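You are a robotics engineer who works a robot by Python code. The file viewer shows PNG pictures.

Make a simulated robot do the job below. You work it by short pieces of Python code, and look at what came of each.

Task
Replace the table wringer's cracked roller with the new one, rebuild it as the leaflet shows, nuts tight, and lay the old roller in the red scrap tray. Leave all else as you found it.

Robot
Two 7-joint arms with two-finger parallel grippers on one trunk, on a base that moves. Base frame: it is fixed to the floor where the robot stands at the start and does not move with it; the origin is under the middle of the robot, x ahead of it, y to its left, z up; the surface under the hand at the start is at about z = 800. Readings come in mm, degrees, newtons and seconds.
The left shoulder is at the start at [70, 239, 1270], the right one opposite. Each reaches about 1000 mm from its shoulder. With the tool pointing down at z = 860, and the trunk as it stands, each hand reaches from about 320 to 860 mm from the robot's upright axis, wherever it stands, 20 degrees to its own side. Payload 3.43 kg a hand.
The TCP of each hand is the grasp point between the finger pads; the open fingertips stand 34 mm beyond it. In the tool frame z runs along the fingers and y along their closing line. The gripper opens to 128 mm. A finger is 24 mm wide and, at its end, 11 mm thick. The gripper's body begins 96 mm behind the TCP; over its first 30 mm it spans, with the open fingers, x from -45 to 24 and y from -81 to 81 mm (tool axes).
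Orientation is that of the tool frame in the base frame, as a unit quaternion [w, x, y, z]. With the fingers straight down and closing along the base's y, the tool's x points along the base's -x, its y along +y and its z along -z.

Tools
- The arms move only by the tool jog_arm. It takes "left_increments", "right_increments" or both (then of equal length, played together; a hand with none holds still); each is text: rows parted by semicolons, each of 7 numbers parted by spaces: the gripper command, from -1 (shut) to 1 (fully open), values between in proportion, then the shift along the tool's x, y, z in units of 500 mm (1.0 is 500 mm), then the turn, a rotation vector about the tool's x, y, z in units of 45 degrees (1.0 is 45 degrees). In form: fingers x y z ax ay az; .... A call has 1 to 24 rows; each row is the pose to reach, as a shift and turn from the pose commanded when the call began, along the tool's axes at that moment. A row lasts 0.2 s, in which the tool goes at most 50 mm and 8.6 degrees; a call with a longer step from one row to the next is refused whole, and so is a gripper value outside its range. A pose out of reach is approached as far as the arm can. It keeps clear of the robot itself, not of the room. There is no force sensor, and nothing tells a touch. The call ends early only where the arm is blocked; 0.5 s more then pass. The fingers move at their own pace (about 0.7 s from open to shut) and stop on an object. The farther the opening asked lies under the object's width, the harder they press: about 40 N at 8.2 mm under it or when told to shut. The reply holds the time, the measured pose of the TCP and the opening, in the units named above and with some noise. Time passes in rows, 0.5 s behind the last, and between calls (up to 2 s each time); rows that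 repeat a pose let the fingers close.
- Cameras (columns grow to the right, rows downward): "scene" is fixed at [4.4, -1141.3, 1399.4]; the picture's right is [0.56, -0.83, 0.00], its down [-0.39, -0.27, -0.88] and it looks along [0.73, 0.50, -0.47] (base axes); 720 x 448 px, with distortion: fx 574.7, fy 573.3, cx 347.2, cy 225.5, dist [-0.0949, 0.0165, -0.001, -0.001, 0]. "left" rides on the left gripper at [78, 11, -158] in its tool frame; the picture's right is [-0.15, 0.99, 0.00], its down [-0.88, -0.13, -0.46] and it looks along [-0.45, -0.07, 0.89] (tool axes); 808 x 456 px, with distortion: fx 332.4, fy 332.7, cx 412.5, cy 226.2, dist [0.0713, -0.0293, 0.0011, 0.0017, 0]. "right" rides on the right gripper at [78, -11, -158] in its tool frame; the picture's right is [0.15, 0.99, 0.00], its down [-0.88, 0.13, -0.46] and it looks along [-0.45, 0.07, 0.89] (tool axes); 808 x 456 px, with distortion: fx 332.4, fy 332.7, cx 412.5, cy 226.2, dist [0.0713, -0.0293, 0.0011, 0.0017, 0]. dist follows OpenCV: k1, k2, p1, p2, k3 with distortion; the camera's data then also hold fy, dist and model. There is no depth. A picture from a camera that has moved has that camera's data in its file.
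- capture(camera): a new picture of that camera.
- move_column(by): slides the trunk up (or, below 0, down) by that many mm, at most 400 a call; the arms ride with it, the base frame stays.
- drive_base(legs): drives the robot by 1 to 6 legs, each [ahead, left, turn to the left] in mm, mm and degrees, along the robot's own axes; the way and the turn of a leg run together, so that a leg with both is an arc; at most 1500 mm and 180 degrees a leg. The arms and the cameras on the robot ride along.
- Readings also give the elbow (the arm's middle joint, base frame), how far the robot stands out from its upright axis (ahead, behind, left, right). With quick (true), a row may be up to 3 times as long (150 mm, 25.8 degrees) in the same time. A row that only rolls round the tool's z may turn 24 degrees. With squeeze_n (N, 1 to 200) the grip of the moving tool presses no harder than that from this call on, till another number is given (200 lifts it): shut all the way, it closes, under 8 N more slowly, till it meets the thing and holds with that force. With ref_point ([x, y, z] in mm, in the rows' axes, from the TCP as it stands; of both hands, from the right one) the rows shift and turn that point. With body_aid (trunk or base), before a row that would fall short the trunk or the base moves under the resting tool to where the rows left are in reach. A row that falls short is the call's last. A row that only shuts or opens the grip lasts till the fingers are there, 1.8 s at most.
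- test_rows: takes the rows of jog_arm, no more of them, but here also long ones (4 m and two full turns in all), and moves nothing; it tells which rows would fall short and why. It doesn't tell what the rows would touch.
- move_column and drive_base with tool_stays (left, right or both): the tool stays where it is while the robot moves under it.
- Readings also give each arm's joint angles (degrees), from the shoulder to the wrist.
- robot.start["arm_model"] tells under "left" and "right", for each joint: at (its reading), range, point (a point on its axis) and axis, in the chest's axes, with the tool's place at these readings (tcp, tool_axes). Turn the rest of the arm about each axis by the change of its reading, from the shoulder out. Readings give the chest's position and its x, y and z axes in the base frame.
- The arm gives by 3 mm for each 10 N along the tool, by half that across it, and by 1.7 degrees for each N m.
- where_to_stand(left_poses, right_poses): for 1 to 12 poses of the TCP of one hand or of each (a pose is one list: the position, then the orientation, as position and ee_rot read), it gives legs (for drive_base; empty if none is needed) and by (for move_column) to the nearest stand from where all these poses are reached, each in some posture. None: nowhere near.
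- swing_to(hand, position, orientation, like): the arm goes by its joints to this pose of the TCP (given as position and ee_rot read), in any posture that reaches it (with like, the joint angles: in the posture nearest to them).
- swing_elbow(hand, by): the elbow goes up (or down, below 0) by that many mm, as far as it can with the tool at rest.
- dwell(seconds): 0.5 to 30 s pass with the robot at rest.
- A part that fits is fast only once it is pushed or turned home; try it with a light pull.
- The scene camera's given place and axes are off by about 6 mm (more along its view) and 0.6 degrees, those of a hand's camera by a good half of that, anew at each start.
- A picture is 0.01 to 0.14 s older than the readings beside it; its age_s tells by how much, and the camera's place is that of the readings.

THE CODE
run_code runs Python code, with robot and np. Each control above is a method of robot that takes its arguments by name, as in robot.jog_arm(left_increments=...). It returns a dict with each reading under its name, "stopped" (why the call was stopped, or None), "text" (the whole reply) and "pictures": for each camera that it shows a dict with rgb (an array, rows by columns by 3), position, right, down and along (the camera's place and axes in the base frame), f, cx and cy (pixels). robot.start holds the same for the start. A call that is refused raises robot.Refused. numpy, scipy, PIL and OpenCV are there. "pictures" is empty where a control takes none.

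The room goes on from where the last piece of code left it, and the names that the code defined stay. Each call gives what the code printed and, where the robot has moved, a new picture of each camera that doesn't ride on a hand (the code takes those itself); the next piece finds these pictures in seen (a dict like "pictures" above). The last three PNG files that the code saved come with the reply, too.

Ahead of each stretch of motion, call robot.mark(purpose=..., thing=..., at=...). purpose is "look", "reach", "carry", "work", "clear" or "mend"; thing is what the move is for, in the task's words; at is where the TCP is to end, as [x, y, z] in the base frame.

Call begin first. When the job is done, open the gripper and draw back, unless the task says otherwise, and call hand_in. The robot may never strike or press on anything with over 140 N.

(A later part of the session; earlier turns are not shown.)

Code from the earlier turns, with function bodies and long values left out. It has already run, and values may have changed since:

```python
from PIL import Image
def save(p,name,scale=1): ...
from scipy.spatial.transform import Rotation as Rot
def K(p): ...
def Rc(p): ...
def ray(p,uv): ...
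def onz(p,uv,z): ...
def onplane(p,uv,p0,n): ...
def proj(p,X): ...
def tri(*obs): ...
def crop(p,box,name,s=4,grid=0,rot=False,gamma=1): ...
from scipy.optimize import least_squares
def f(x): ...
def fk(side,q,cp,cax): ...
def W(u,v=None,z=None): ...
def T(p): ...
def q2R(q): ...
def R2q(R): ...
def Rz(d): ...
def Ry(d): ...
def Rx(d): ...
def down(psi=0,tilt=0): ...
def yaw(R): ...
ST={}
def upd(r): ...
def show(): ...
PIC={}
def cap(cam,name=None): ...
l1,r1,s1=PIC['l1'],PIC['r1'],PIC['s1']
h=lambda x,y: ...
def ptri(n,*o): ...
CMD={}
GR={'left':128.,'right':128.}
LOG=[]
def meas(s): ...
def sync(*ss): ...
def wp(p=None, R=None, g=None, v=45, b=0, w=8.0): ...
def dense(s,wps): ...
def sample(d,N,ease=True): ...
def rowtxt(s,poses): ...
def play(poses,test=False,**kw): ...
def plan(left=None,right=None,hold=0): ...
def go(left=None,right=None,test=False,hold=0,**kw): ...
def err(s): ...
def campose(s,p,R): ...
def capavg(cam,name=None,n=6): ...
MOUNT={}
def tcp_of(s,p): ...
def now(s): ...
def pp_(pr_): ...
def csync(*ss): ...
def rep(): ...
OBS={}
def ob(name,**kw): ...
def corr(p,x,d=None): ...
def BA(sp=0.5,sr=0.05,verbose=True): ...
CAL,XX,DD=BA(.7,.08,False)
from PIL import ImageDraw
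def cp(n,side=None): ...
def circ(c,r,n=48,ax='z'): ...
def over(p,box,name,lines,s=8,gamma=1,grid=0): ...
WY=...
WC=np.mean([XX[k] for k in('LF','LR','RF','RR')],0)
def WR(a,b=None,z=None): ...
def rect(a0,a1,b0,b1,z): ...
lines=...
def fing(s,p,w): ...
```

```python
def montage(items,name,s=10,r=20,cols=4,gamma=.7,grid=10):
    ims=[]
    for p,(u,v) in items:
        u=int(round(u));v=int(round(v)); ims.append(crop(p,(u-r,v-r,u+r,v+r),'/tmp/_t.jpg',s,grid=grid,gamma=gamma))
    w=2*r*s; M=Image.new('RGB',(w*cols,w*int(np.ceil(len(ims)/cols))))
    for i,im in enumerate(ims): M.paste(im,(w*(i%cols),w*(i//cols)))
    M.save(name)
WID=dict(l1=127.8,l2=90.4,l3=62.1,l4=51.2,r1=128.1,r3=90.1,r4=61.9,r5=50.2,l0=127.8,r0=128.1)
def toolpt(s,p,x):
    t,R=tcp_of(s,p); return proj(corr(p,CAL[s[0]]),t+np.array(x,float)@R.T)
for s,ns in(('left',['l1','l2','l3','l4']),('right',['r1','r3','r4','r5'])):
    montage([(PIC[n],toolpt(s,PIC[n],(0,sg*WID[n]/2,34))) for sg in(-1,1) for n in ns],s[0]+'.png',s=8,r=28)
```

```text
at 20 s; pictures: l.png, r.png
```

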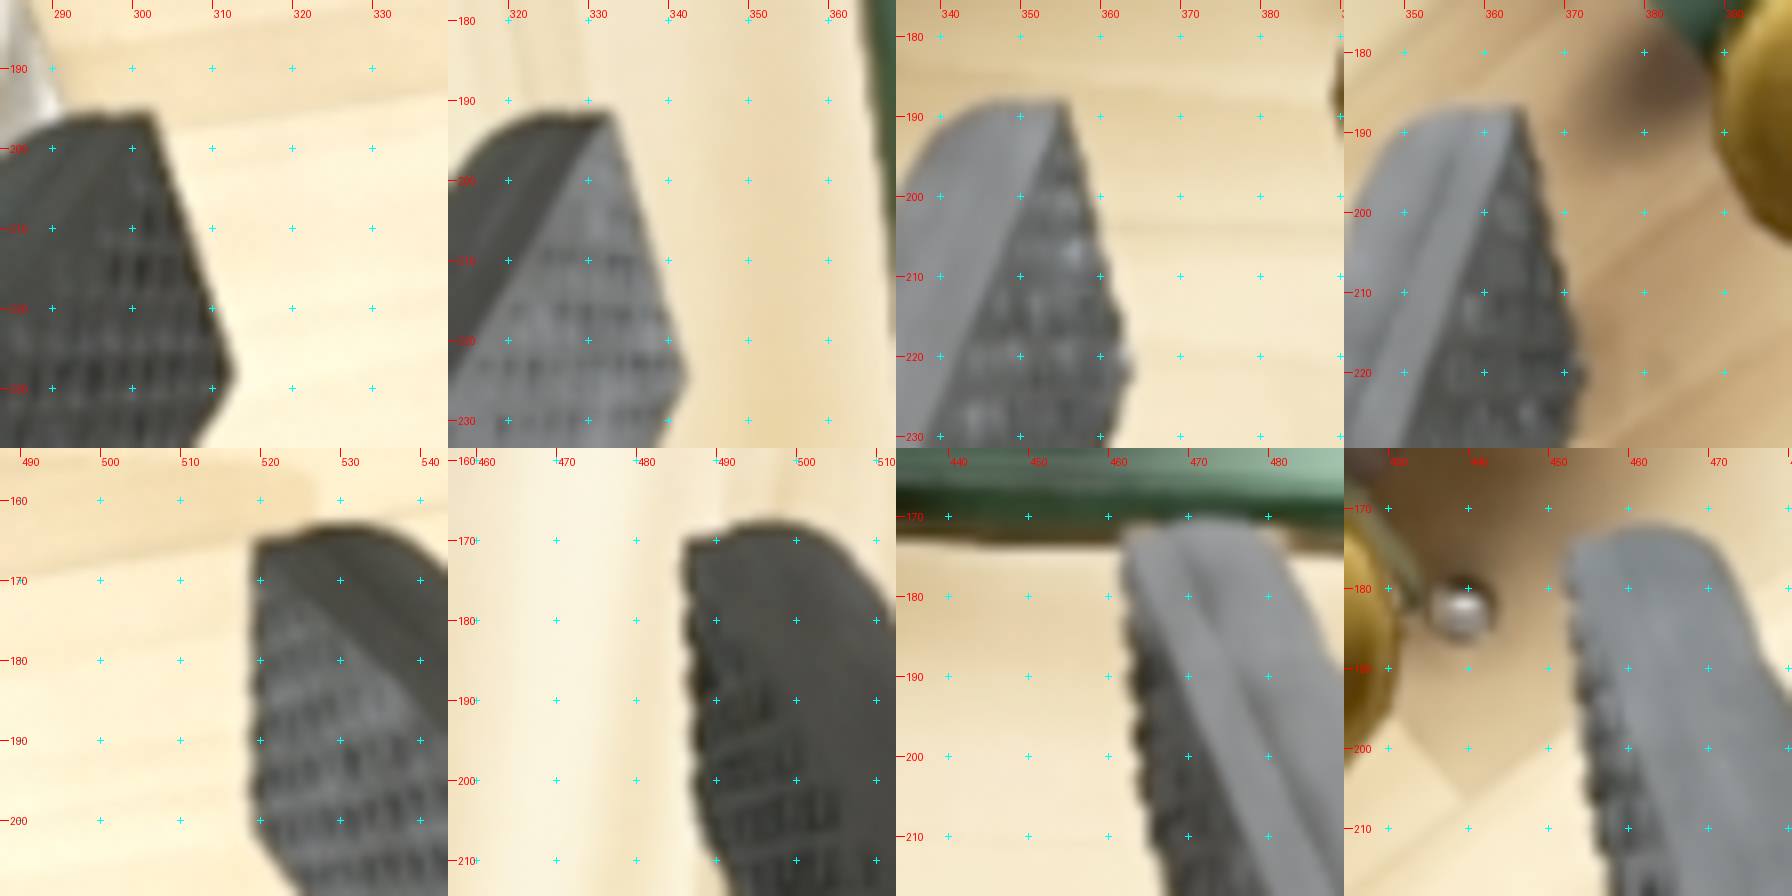

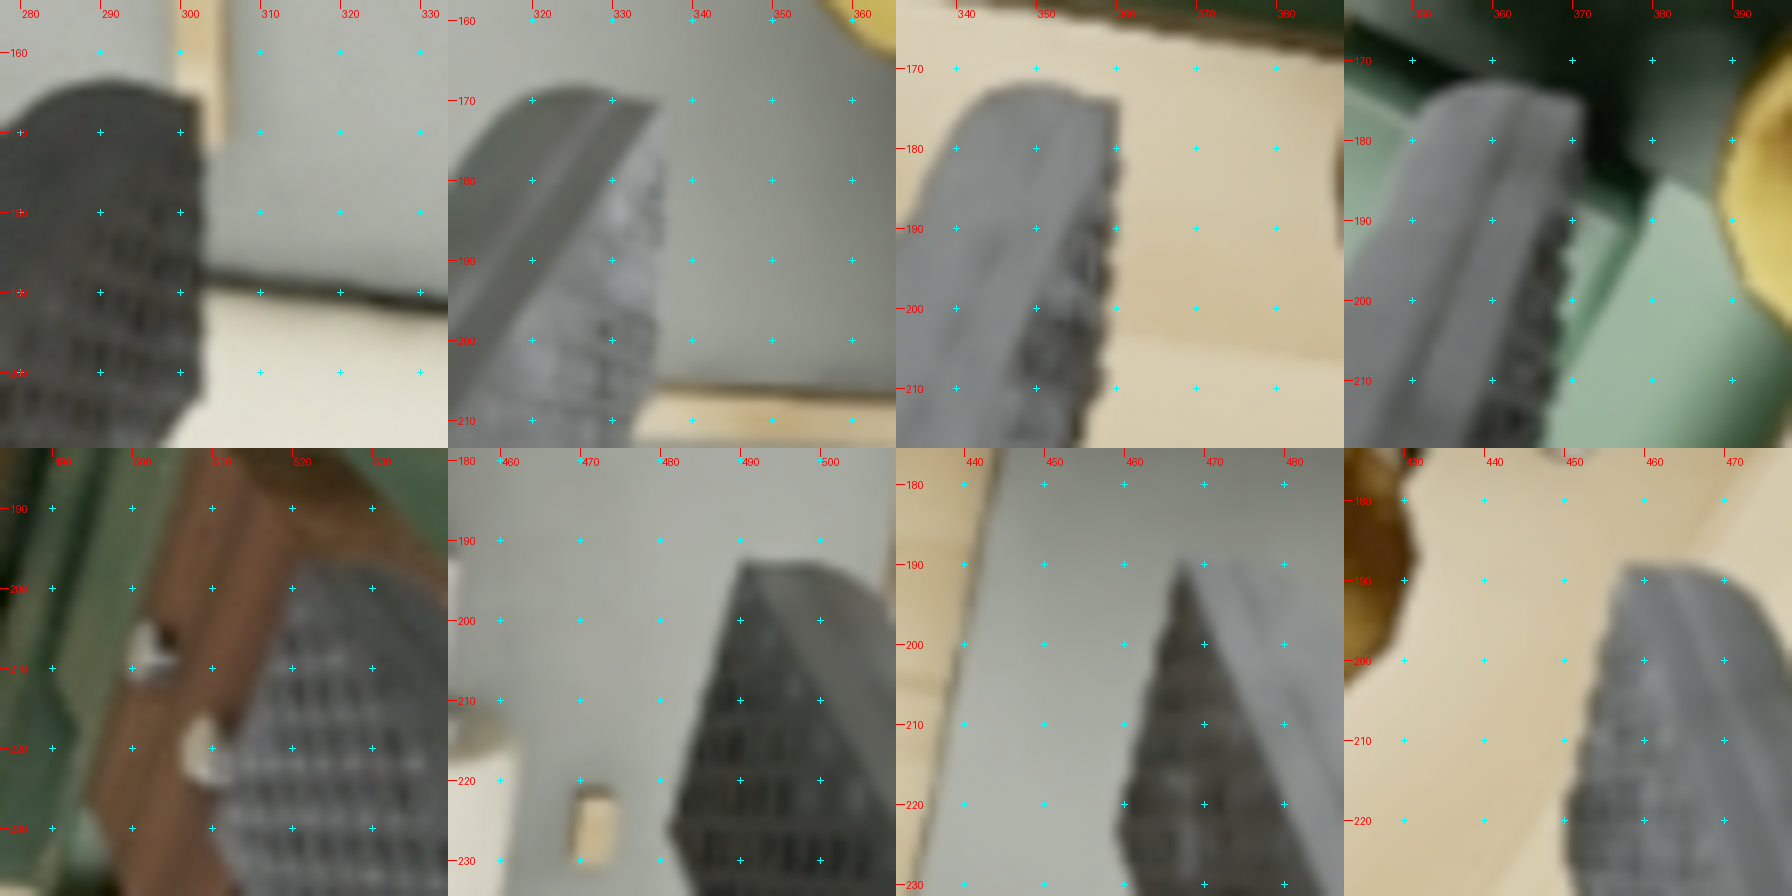

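```python
FT={'left':[('l1',-1,1,302.5,195.2),('l1',-1,-1,313.3,228.5),('l2',-1,1,333,191.3),('l2',-1,-1,342.7,224.5),('l3',-1,1,355.8,188),('l3',-1,-1,364,221.7),('l4',-1,1,364.8,186.7),('l4',-1,-1,373,220.5),
('l1',1,1,519,164.7),('l1',1,-1,518.8,200.5),('l2',1,1,485.8,169.7),('l3',1,1,461.6,173),('l4',1,1,452.2,174.3)],
'right':[('r1',-1,1,302.7,165.6),('r1',-1,-1,303.2,203.5),('r3',-1,1,336.2,170.4),('r4',-1,1,360.5,174),('r5',-1,1,371.5,175.3),
('r1',1,1,520.5,197),('r3',1,1,490,192.6),('r3',1,-1,480.8,226.3),('r4',1,1,466.8,189.5),('r4',1,-1,458.8,223.3),('r5',1,1,457.3,188.1),('r5',1,-1,450,221.5)]}
for s in FT:
    def f(x): return np.concatenate([toolpt(s,PIC[n],(x[0]+sx*x[3],x[1]+sy*(WID[n]/2+x[4]),x[2]))-(u,v) for n,sy,sx,u,v in FT[s]])
    r=least_squares(f,[0,0,34,12,0]); print(s,np.round(r.x,2).tolist(),r.fun)
```

```text
left [0.91, -0.32, 29.68, 11.39, 0.54] [ 0.1 -0.1 -0.  -0.2 -0.  -0.3 -0.5 -0.   0.3 -0.1  0.1 -0.1  0.2 -0.1 -0.4 -0.1 -0.1  0.2 -0.   0.6  0.2 -0.1 -0.   0.1  0.1  0.1]
right [-0.34, 0.43, 30.14, 11.54, 0.89] [ 0.4 -0.2 -0.1 -1.4  0.3  0.   0.3  0.  -0.8  0.2  0.4  0.1 -0.   0.1 -0.2  0.3  0.1 -0.1 -0.1  0.3  0.  -0.  -0.5  0.8]
at 20 s; pictures: none, as the robot has not moved
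```

```python
MT={s:(MOUNT[s][0],MOUNT[s][1]) for s in MOUNT}
def BA(sp=0.7,sr=0.08,verbose=False):
    names=list(OBS); views=sorted({v for n in names for v in OBS[n]})
    X0=[tri(*[(PIC[v],uv) for v,uv in OBS[n].items()])[0] for n in names]
    def un(x): return {'l':x[:6],'r':x[6:12]},x[14:14+3*len(names)].reshape(-1,3),x[14+3*len(names):].reshape(-1,6)
    TC={n:tcp_of(s,PIC[n]) for s in FT for n,*_ in FT[s]}
    def f(x,det=False):
        c,X,D=un(x); r=[]
        for i,v in enumerate(views):
            P=corr(PIC[v],c[v[0]],D[i]); ks=[k for k,n in enumerate(names) if v in OBS[n]]
            e=np.atleast_2d(proj(P,X[ks]))-np.array([OBS[names[k]][v] for k in ks]); r.append(e.ravel()/.4)
            if det: print(v,T(D[i,:3]),{names[k]:np.round(ee,1).tolist() for k,ee in zip(ks,e)})
        for s in FT:
            n0=FT[s][0][0]; t,R=TC[n0]; P=corr(PIC[n0],c[s[0]])
            pts=np.array([(sx*x[12],sy*(WID[n]/2+x[13]),34) for n,sy,sx,u,v in FT[s]])
            r.append((proj(P,t+pts@R.T)-np.array([o[3:] for o in FT[s]])).ravel()/.4)
        for s in 'lr': r+=[c[s][:3]/4,c[s][3:]/.4]
        r+=[(D[:,:3]/sp).ravel(),(D[:,3:]/sr).ravel()]
        return np.concatenate(r)
    r=least_squares(f,np.r_[np.zeros(12),11.5,.6,np.ravel(X0),np.zeros(6*len(views))],loss='soft_l1',f_scale=2)
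    c,X,D=un(r.x); print('cost',r.cost,{k:np.round(v,2).tolist() for k,v in c.items()},r.x[12:14])
    if verbose: f(r.x,True)
    return c,dict(zip(names,T(X))),dict(zip(views,D))
CAL,XX,DD=BA(verbose=True)
for k,v in XX.items(): print(k,v)
WY=np.degrees(np.arctan2(-(XX['LF'][0]+XX['LR'][0]-XX['RF'][0]-XX['RR'][0]),(XX['LF'][1]+XX['LR'][1]-XX['RF'][1]-XX['RR'][1]))); WC=np.mean([XX[k] for k in('LF','LR','RF','RR')],0); print(WY,WC)
for s,n in(('left','l4'),('right','r5')): print(s,T(tcp_of(s,PIC[n])[0]+DD[n][:3]),T(CMD[s][0]))
```

```text
cost 59.33987566595036 {'l': [1.22, -0.83, 3.09, -0.14, -0.01, -0.14], 'r': [-0.44, -0.67, 4.43, 0.28, 0.11, -0.11]} [11.5  0.8]
l0 [ 0.7 -0.7 -0.2] {'LF': [-0.0, -0.2], 'pRF': [0.2, 0.3], 'pLF': [-0.2, -0.2], 'mFL': [-0.2, -0.1], 'tFL': [0.0, 0.4]}
l1 [-0.4  0.2 -0.2] {'LR': [-0.3, 0.2], 'RF': [-0.2, -0.3], 'RR': [0.1, -0.1], 'pRF': [0.3, -0.5], 'pLR': [0.1, -0.0], 'pRR': [0.1, -0.2], 'b2f': [0.0, 0.4], 'chk': [-0.0, 0.4], 'chk2': [0.1, 0.2]}
l2 [-0.2  0.6 -0.2] {'LF': [0.0, -0.0], 'LR': [-0.4, 0.1], 'pLF': [0.2, -0.2], 'pLR': [0.2, -0.1]}
l3 [ 0.2 -0.1 -0.7] {'LF': [-0.1, -0.2], 'LR': [-0.3, -0.1], 'pRF': [0.6, -0.0], 'pLR': [0.2, 0.3], 'pRR': [0.0, 0.0], 'b1n': [-0.1, -0.1], 'mFL': [-1.6, -0.1], 'tFL': [0.7, 0.1]}
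l4 [1.3 0.1 0.7] {'LF': [0.2, -0.1], 'LR': [0.0, 0.3], 'pLF': [-0.1, -0.6], 'pLR': [-0.2, -0.2], 'mFL': [0.1, -0.0], 'tFL': [-0.6, 0.6]}
r0 [0.1 0.2 0.1] {'pRF': [0.0, -0.3], 'b1n': [0.1, 0.3], 'b1f': [-0.5, -0.1], 'b2n': [-0.1, 0.1], 'mFL': [0.3, 0.5], 'tFL': [0.2, -0.4]}
r1 [-0.4 -0.3  1.1] {'LF': [0.2, 0.2], 'LR': [-0.4, 0.5], 'pRF': [-0.2, 0.1], 'pLF': [0.2, -0.2], 'pLR': [0.1, -0.4], 'pRR': [0.0, 0.1], 'b1n': [0.4, -0.3], 'b1f': [0.5, -0.1], 'b2n': [-0.1, -0.1], 'mFL': [-0.5, -0.1], 'chk': [-0.4, 0.3]}
r3 [0.4 0.4 0.2] {'RF': [-0.1, -0.2], 'RR': [0.1, 0.1], 'pRF': [0.2, -0.1], 'pRR': [0.4, -0.2], 'b1f': [0.3, -0.1], 'b2n': [-0.2, 0.0], 'b2f': [-0.4, -0.2], 'mFL': [-0.1, 0.4], 'chk': [-0.4, 0.1], 'chk2': [0.0, 0.0]}
r4 [-1.3 -0.8 -0.8] {'RF': [0.1, -0.2], 'RR': [0.1, 0.0], 'pLF': [-0.2, 0.3], 'pRR': [0.3, 0.2], 'b1f': [-0.0, 0.1], 'b2n': [-0.2, -0.2], 'b2f': [0.1, 0.0], 'mFL': [0.2, -0.1], 'tFL': [0.1, -0.1], 'chk': [-0.4, 0.0], 'chk2': [-0.0, 0.1]}
r5 [-0.4  0.2  0.3] {'RF': [-0.2, -0.1], 'RR': [0.0, 0.2], 'pRF': [0.3, 0.2], 'pRR': [0.1, 0.0], 'b1n': [0.1, -0.3], 'mFL': [-0.2, 0.1]}
LF [ 739.7  290.9 1046. ]
LR [ 803.8  290.1 1046.9]
RF [ 736.4  -28.6 1047.2]
RR [ 800.1  -29.4 1046.9]
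pRF [690.3 -27.9 937.4]
pLF [694.2 291.8 937.3]
pLR [849.7 289.7 938.4]
pRR [846.1 -29.8 937.3]
b1n [ 574.4 -192.4  815.7]
b1f [ 787.9 -188.6  818. ]
b2n [ 576.4 -393.3  812.9]
b2f [ 789.6 -385.   819. ]
mFL [539.2 -94.3 804.5]
tFL [522.  509.5 801.5]
chk [ 885.5 -209.   814. ]
chk2 [ 887.7 -429.2  813.3]
-0.6363885086286951 [ 770.   130.7 1046.8]
left [ 741.   288.8 1105.2] [ 742.  290. 1105.]
right [ 735.9  -29.7 1104.6] [ 738.  -30. 1105.]
at 20 s; pictures: none, as the robot has not moved
```

```python
def shift(s,d): CMD[s]=(CMD[s][0]+W(np.array(d,float)),CMD[s][1])
shift('left',(-1.0,-1.1,.2)); shift('right',(-1.9,.3,-.4))
NUT={'LF':WR(-32,160,0),'LR':WR(32,160,0),'RF':WR(-32,-160,0),'RR':WR(32,-160,0)}; print(NUT)
ZN=1073.
def at(xy,z): return np.array([xy[0],xy[1],z],float)
go(left=[wp(at(NUT['LF'],ZN),down(-220),g=40,v=12)],right=[wp(at(NUT['RF'],ZN),down(-262),g=40,v=12)])
rep()
def toolcirc(s,p,z,r,x=0,y=0):
    t,R=tcp_of(s,p); return T(t+circ((x,y,z),r)@R.T)
def nutview(tag,ztop=1046.8,ztcp=None,box=(365,165,455,255)):
    ims=[]
    for s in('left','right'):
        p=capavg(s,s[0]+tag,3); zt=(T(CMD[s][0])[2] if ztcp is None else ztcp)-ztop
        ims.append(over(corr(p,CAL[s[0]]),box,'/tmp/_t.jpg',[toolcirc(s,p,zt,15),toolcirc(s,p,zt,5)],10,gamma=.6))
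    M=Image.new('RGB',(ims[0].width*2,ims[0].height)); M.paste(ims[0],(0,0)); M.paste(ims[1],(ims[0].width,0)); M.save('nut.png')
nutview('6')
```

```text
{'LF': array([739.8, 291.1,   0. ]), 'LR': array([803.8, 290.4,   0. ]), 'RF': array([736.2, -28.9,   0. ]), 'RR': array([800.2, -29.6,   0. ])}
left cmd [739.8, 291.1, 1073.0] yaw 140.00 zdir [0.0, 0.0] | cam [739.0, 292.5, 1073.7] yaw 140.03 zdir [-0.11, -0.07] | read [ 741.8  291.5 1072.8] w 40.2 q [75.5, 52.2, -83.4, 109.1, 80.0, -88.1, -163.1]
right cmd [736.2, -28.9, 1073.0] yaw 98.00 zdir [0.0, 0.0] | cam [739.4, -28.7, 1075.9] yaw 98.01 zdir [0.43, -0.07] | read [ 736.8  -28.8 1074.4] w 40.4 q [70.6, 18.9, -76.7, 101.8, -107.4, 99.8, 160.6]
t 22.0
at 22 s; pictures: scene, nut.png
```

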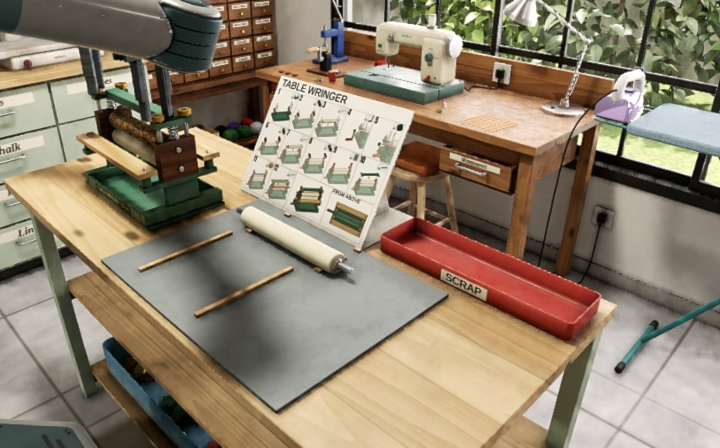

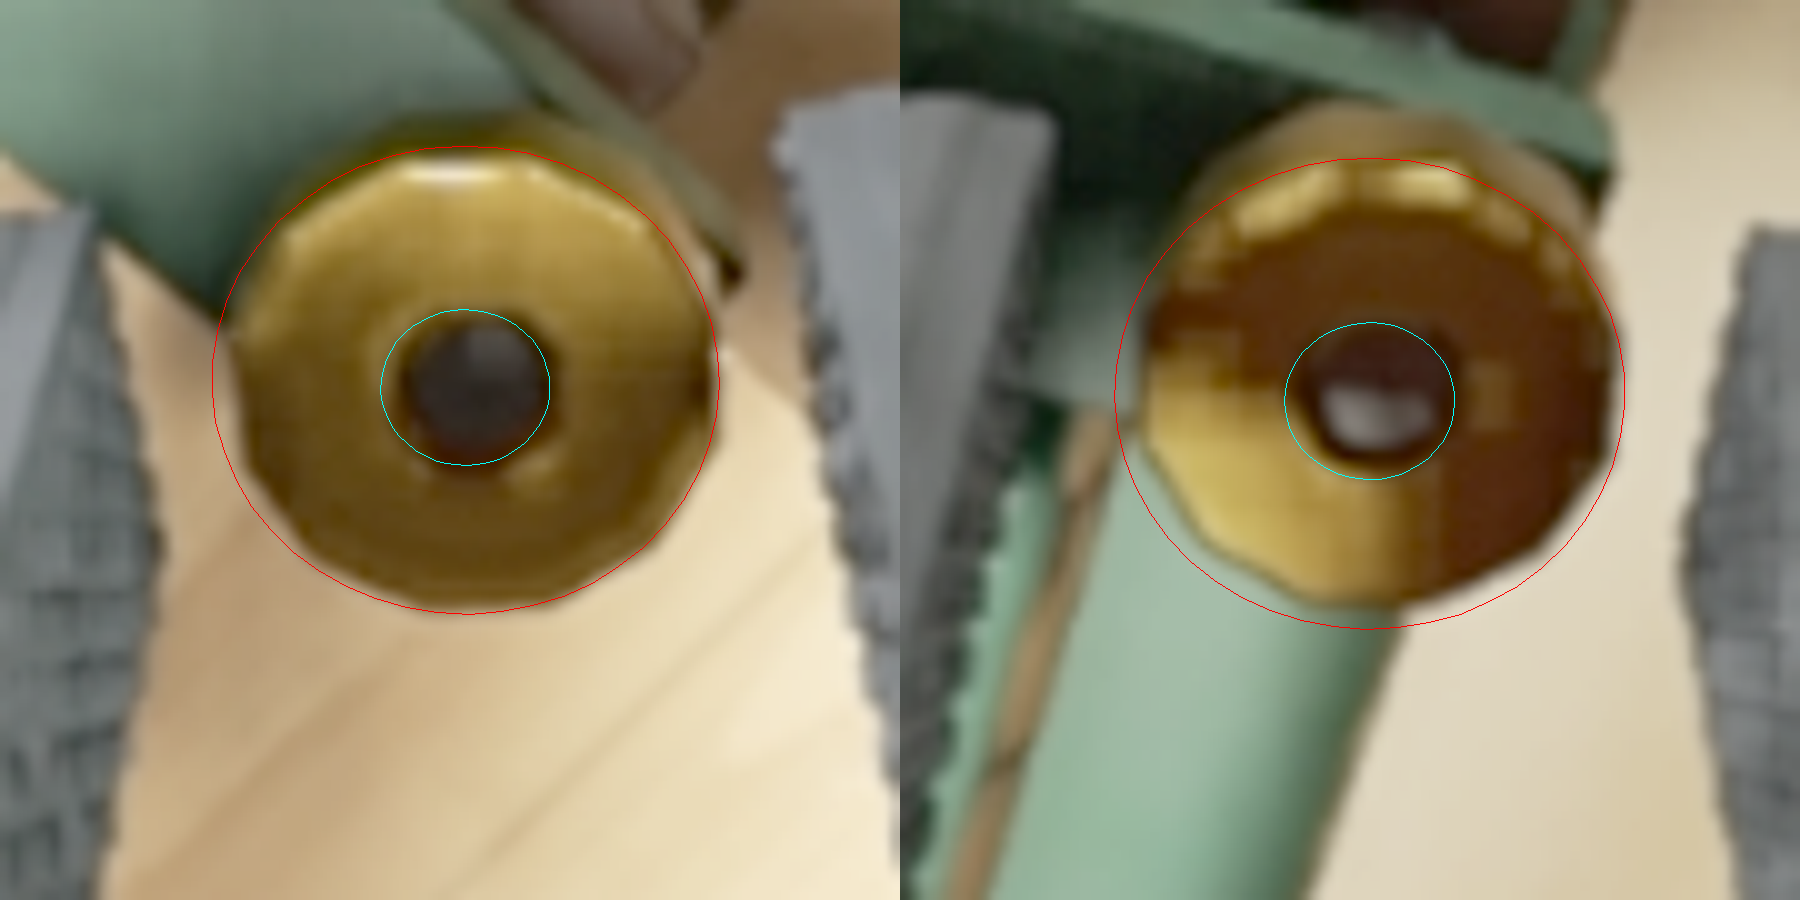

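```python
def grip(**g):
    kw={k:g.pop(k) for k in list(g) if k not in('left','right')}
    return play({s:[(CMD[s][0],CMD[s][1],float(w))] for s,w in g.items()},**kw)
def rollposes(s,ang,dz=0,N=None,g=None,mx=23.5):
    p,R=CMD[s]; 
    if N is None: N=int(np.ceil(abs(ang)/mx+.5))
    w=np.ones(N)
    if N>1 and abs(ang)/(N-.5)<=mx: w[0]=.5
    f=np.cumsum(w)/w.sum()
    return [(p-R[:,2]*dz*x,R@Rz(-ang*x),GR[s] if g is None else g) for x in f]
def roll(ang,dz=0,sides=('left','right'),g=None,mx=23.5,**kw):
    A=ang if isinstance(ang,dict) else {s:ang for s in sides}
    Z=dz if isinstance(dz,dict) else {s:dz for s in A}
    N=int(np.ceil(max(abs(a) for a in A.values())/mx+.5))
    return play({s:rollposes(s,A[s],Z[s],N,g,mx) for s in A},**kw)
shift('left',(0,0,0)); shift('right',(.3,0,.8))
robot.mark(purpose='work',thing='nuts',at=W(at(NUT['LF'],ZN)).tolist())
play({s:[(W(at(NUT[k],ZN)),CMD[s][1],0.)]*3 for s,k in(('left','LF'),('right','RF'))})
rep()
try:
    roll(100,dz=.8)
except robot.Refused as e:
    print('refused',e); roll(100)
rep(); print(LOG[-1])
nutview('7')
save(PIC['l7'],'l.png',2); save(PIC['r7'],'r.png',2)
```

```text
left cmd [739.8, 291.1, 1073.0] yaw 140.00 zdir [0.0, 0.0] | cam [739.1, 291.7, 1074.3] yaw 139.99 zdir [0.24, 0.05] | read [ 741.2  291.2 1071.8] w 28.8 q [75.5, 52.2, -83.5, 109.4, 79.7, -88.1, -162.8]
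right cmd [736.2, -28.9, 1073.0] yaw 98.00 zdir [0.0, 0.0] | cam [738.6, -29.1, 1076.1] yaw 98.00 zdir [0.45, 0.09] | read [ 736.6  -29.4 1074.5] w 28.4 q [70.6, 19.0, -76.6, 101.8, -107.3, 99.7, 160.7]
t 23.1
left cmd [739.8, 291.1, 1073.8] yaw -120.00 zdir [0.0, 0.0] | cam [733.9, 283.8, 1076.4] yaw -120.81 zdir [-0.59, -1.37] | read [ 735.   282.8 1076.5] w 26.6 q [71.8, 51.7, -77.4, 109.5, 80.0, -91.0, -64.1]
right cmd [736.2, -28.9, 1073.8] yaw -162.00 zdir [0.0, 0.0] | cam [735.7, -27.6, 1075.7] yaw -162.38 zdir [0.71, 0.64] | read [ 736.9  -28.8 1074.9] w 28.3 q [77.3, 19.8, -85.2, 101.5, -102.2, 92.1, 62.8]
t 24.7
clock: 24.7
left_position: [774.7, 141.4, 1076.5]
left_ee_rot: [0.007, 0.912, 0.41, -0.012]
left_grip_width: 26.6
left_joint angles: [71.8, 51.7, -77.4, 109.5, 80.0, -91.0, -64.1]
left_elbow: [621.3, 448.2, 1307.3]
right_position: [718.7, -165.1, 1074.9]
right_ee_rot: [-0.004, 0.998, 0.061, 0.005]
right_grip_width: 28.3
right_joint angles: [77.3, 19.8, -85.2, 101.5, -102.2, 92.1, 62.8]
right_elbow: [566.5, -474.4, 1306.5]
left joints allow a turn about the tool's z of: [110.0, -240.0]
right joints allow a turn about the tool's z of: [120.0, -230.0]
trunk travel left (down, up): [-874.0, 66.0]
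robot x, y, heading: [173.4, -34.0, -11.2]
stands out: [657.0, 299.0, 634.0, 417.0]
chest position: [172.5, -34.0, 1391.9]
chest axes: [[0.9814, -0.192, -0.0018], [0.192, 0.9814, 0.0003], [0.0017, -0.0006, 1.0]]
at 25 s; pictures: scene, nut.png, l.png, r.png
```

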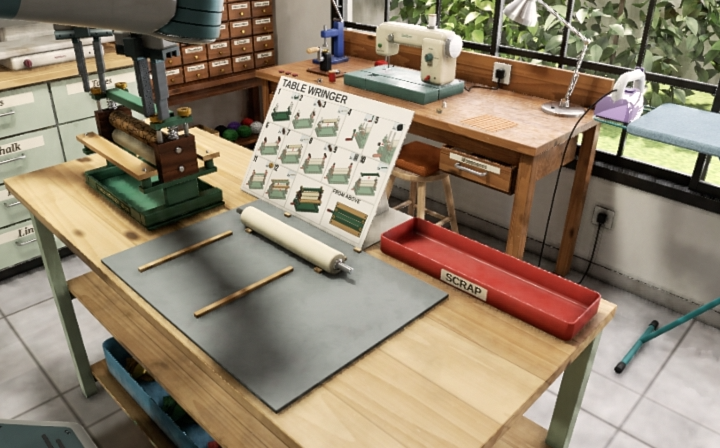

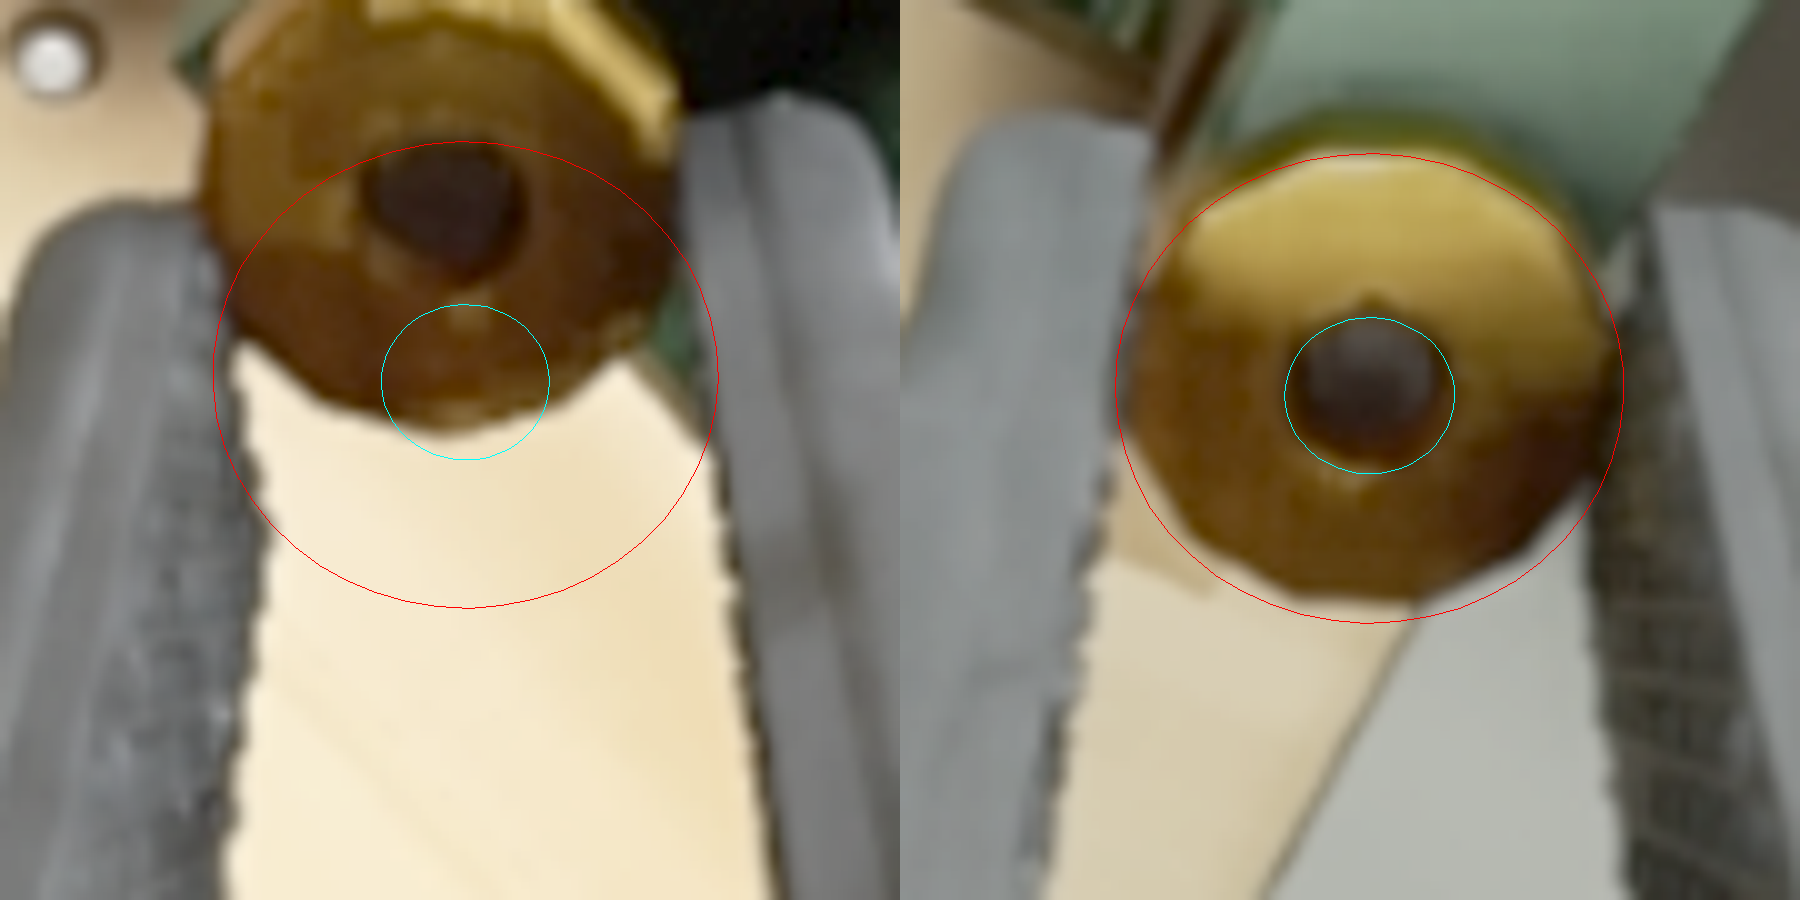

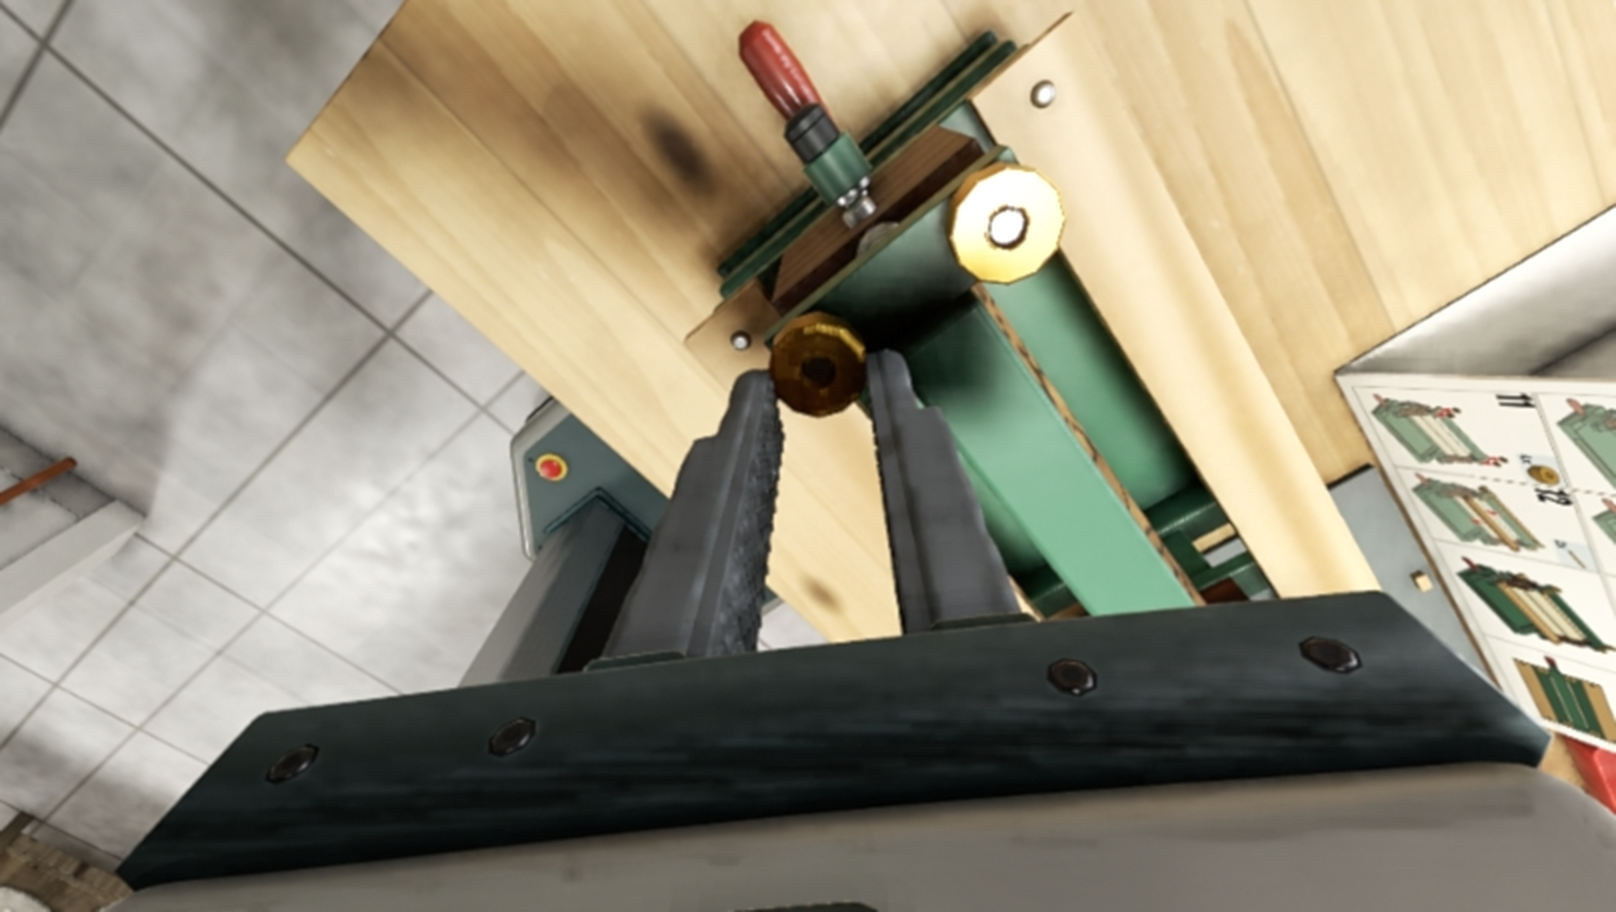

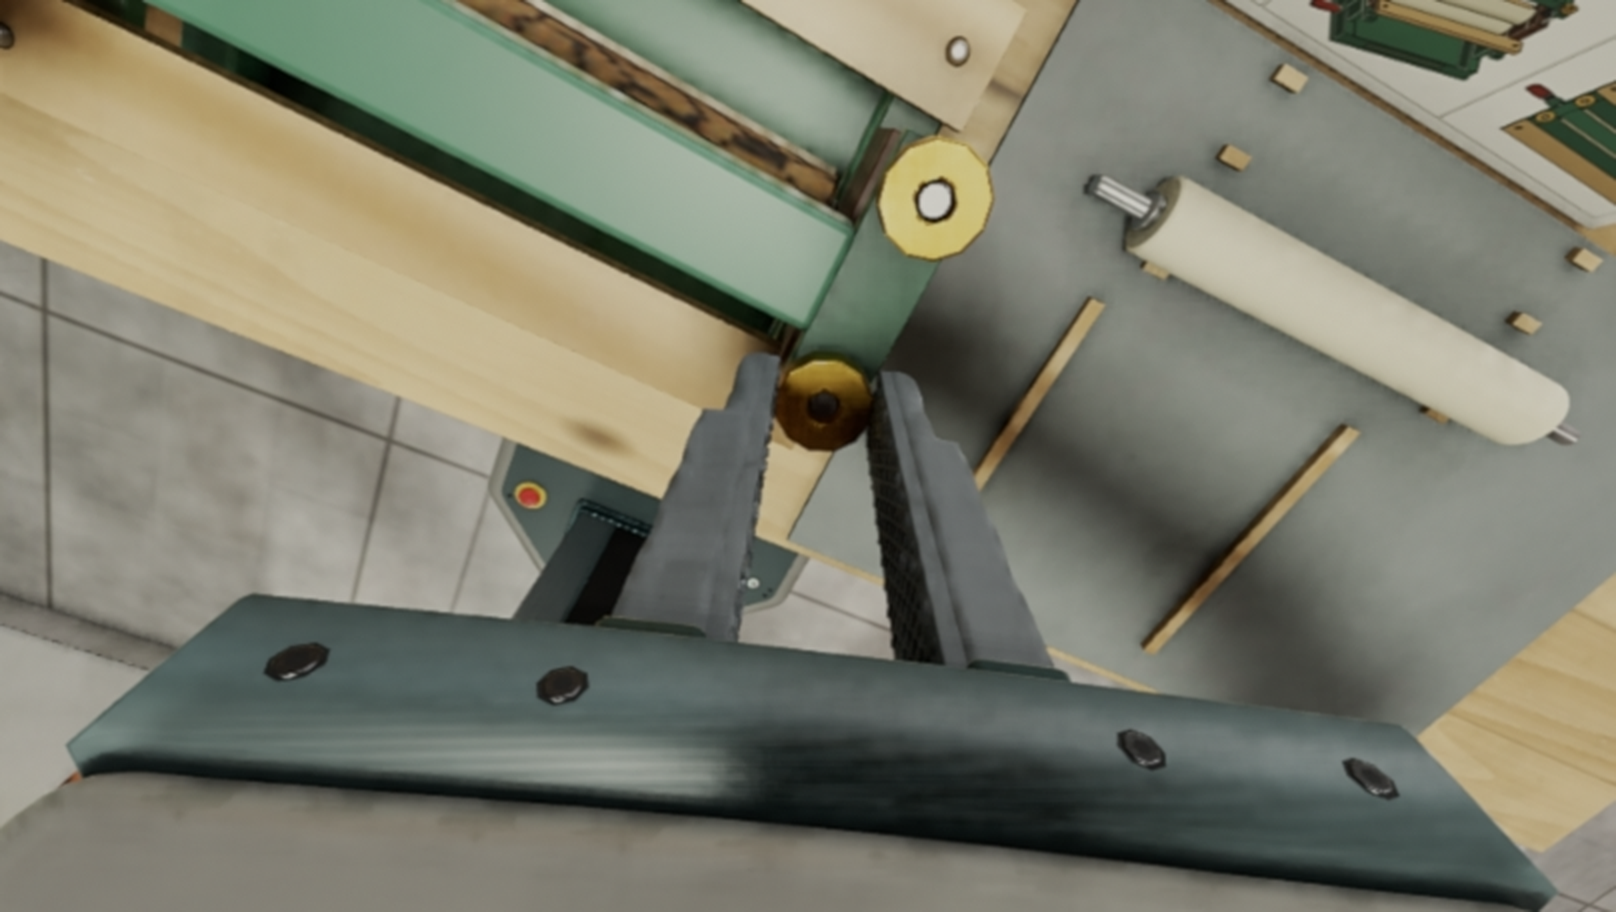

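```python
s2=seen['scene']
crop(s1,(70,70,240,240),'/tmp/a.jpg',5); crop(s2,(70,70,240,240),'/tmp/b.jpg',5)
M=Image.new('RGB',(1700,850)); M.paste(Image.open('/tmp/a.jpg'),(0,0)); M.paste(Image.open('/tmp/b.jpg'),(850,0)); M.save('a.png')
for n in('l7','r7'):
    P=corr(PIC[n],CAL[n[0]]); print(n,{k:np.round(proj(P,W(XX[k]))*2+.5).tolist() for k in('LF','LR','RF','RR','pLF','pLR','pRR','tFL','chk','chk2','b2n','b2f')})
lines=[rect(-16,16,-148,148,1037),rect(-44,44,148,172,1031),circ(WR(32,160,1046.8),14.3)]
over(cp('l4'),(310,70,490,220),'b.png',lines,9,gamma=.7)
over(cp('l2'),(330,100,490,220),'c.png',lines,9,gamma=.6)
```

```text
l7 {'LF': [822.0, 370.0], 'LR': [1014.0, 227.0], 'RF': [1261.0, 880.0], 'RR': [1406.0, 827.0], 'pLF': [743.0, 340.0], 'pLR': [1048.0, 93.0], 'pRR': [1339.0, 601.0], 'tFL': [284.0, 158.0], 'chk': [1366.0, 608.0], 'chk2': [1455.0, 753.0], 'b2n': [1120.0, 860.0], 'b2f': [1331.0, 777.0]}
r7 {'LF': [137.0, 105.0], 'LR': [1638.0, 1072.0], 'RF': [828.0, 408.0], 'RR': [941.0, 202.0], 'pLF': [1.0, 33.0], 'pLR': [126.0, -383.0], 'pRR': [962.0, 51.0], 'tFL': [-136.0, 182.0], 'chk': [1236.0, 159.0], 'chk2': [1527.0, 325.0], 'b2n': [1150.0, 651.0], 'b2f': [1353.0, 431.0]}
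at 25 s; pictures: a.png, b.png, c.png
```

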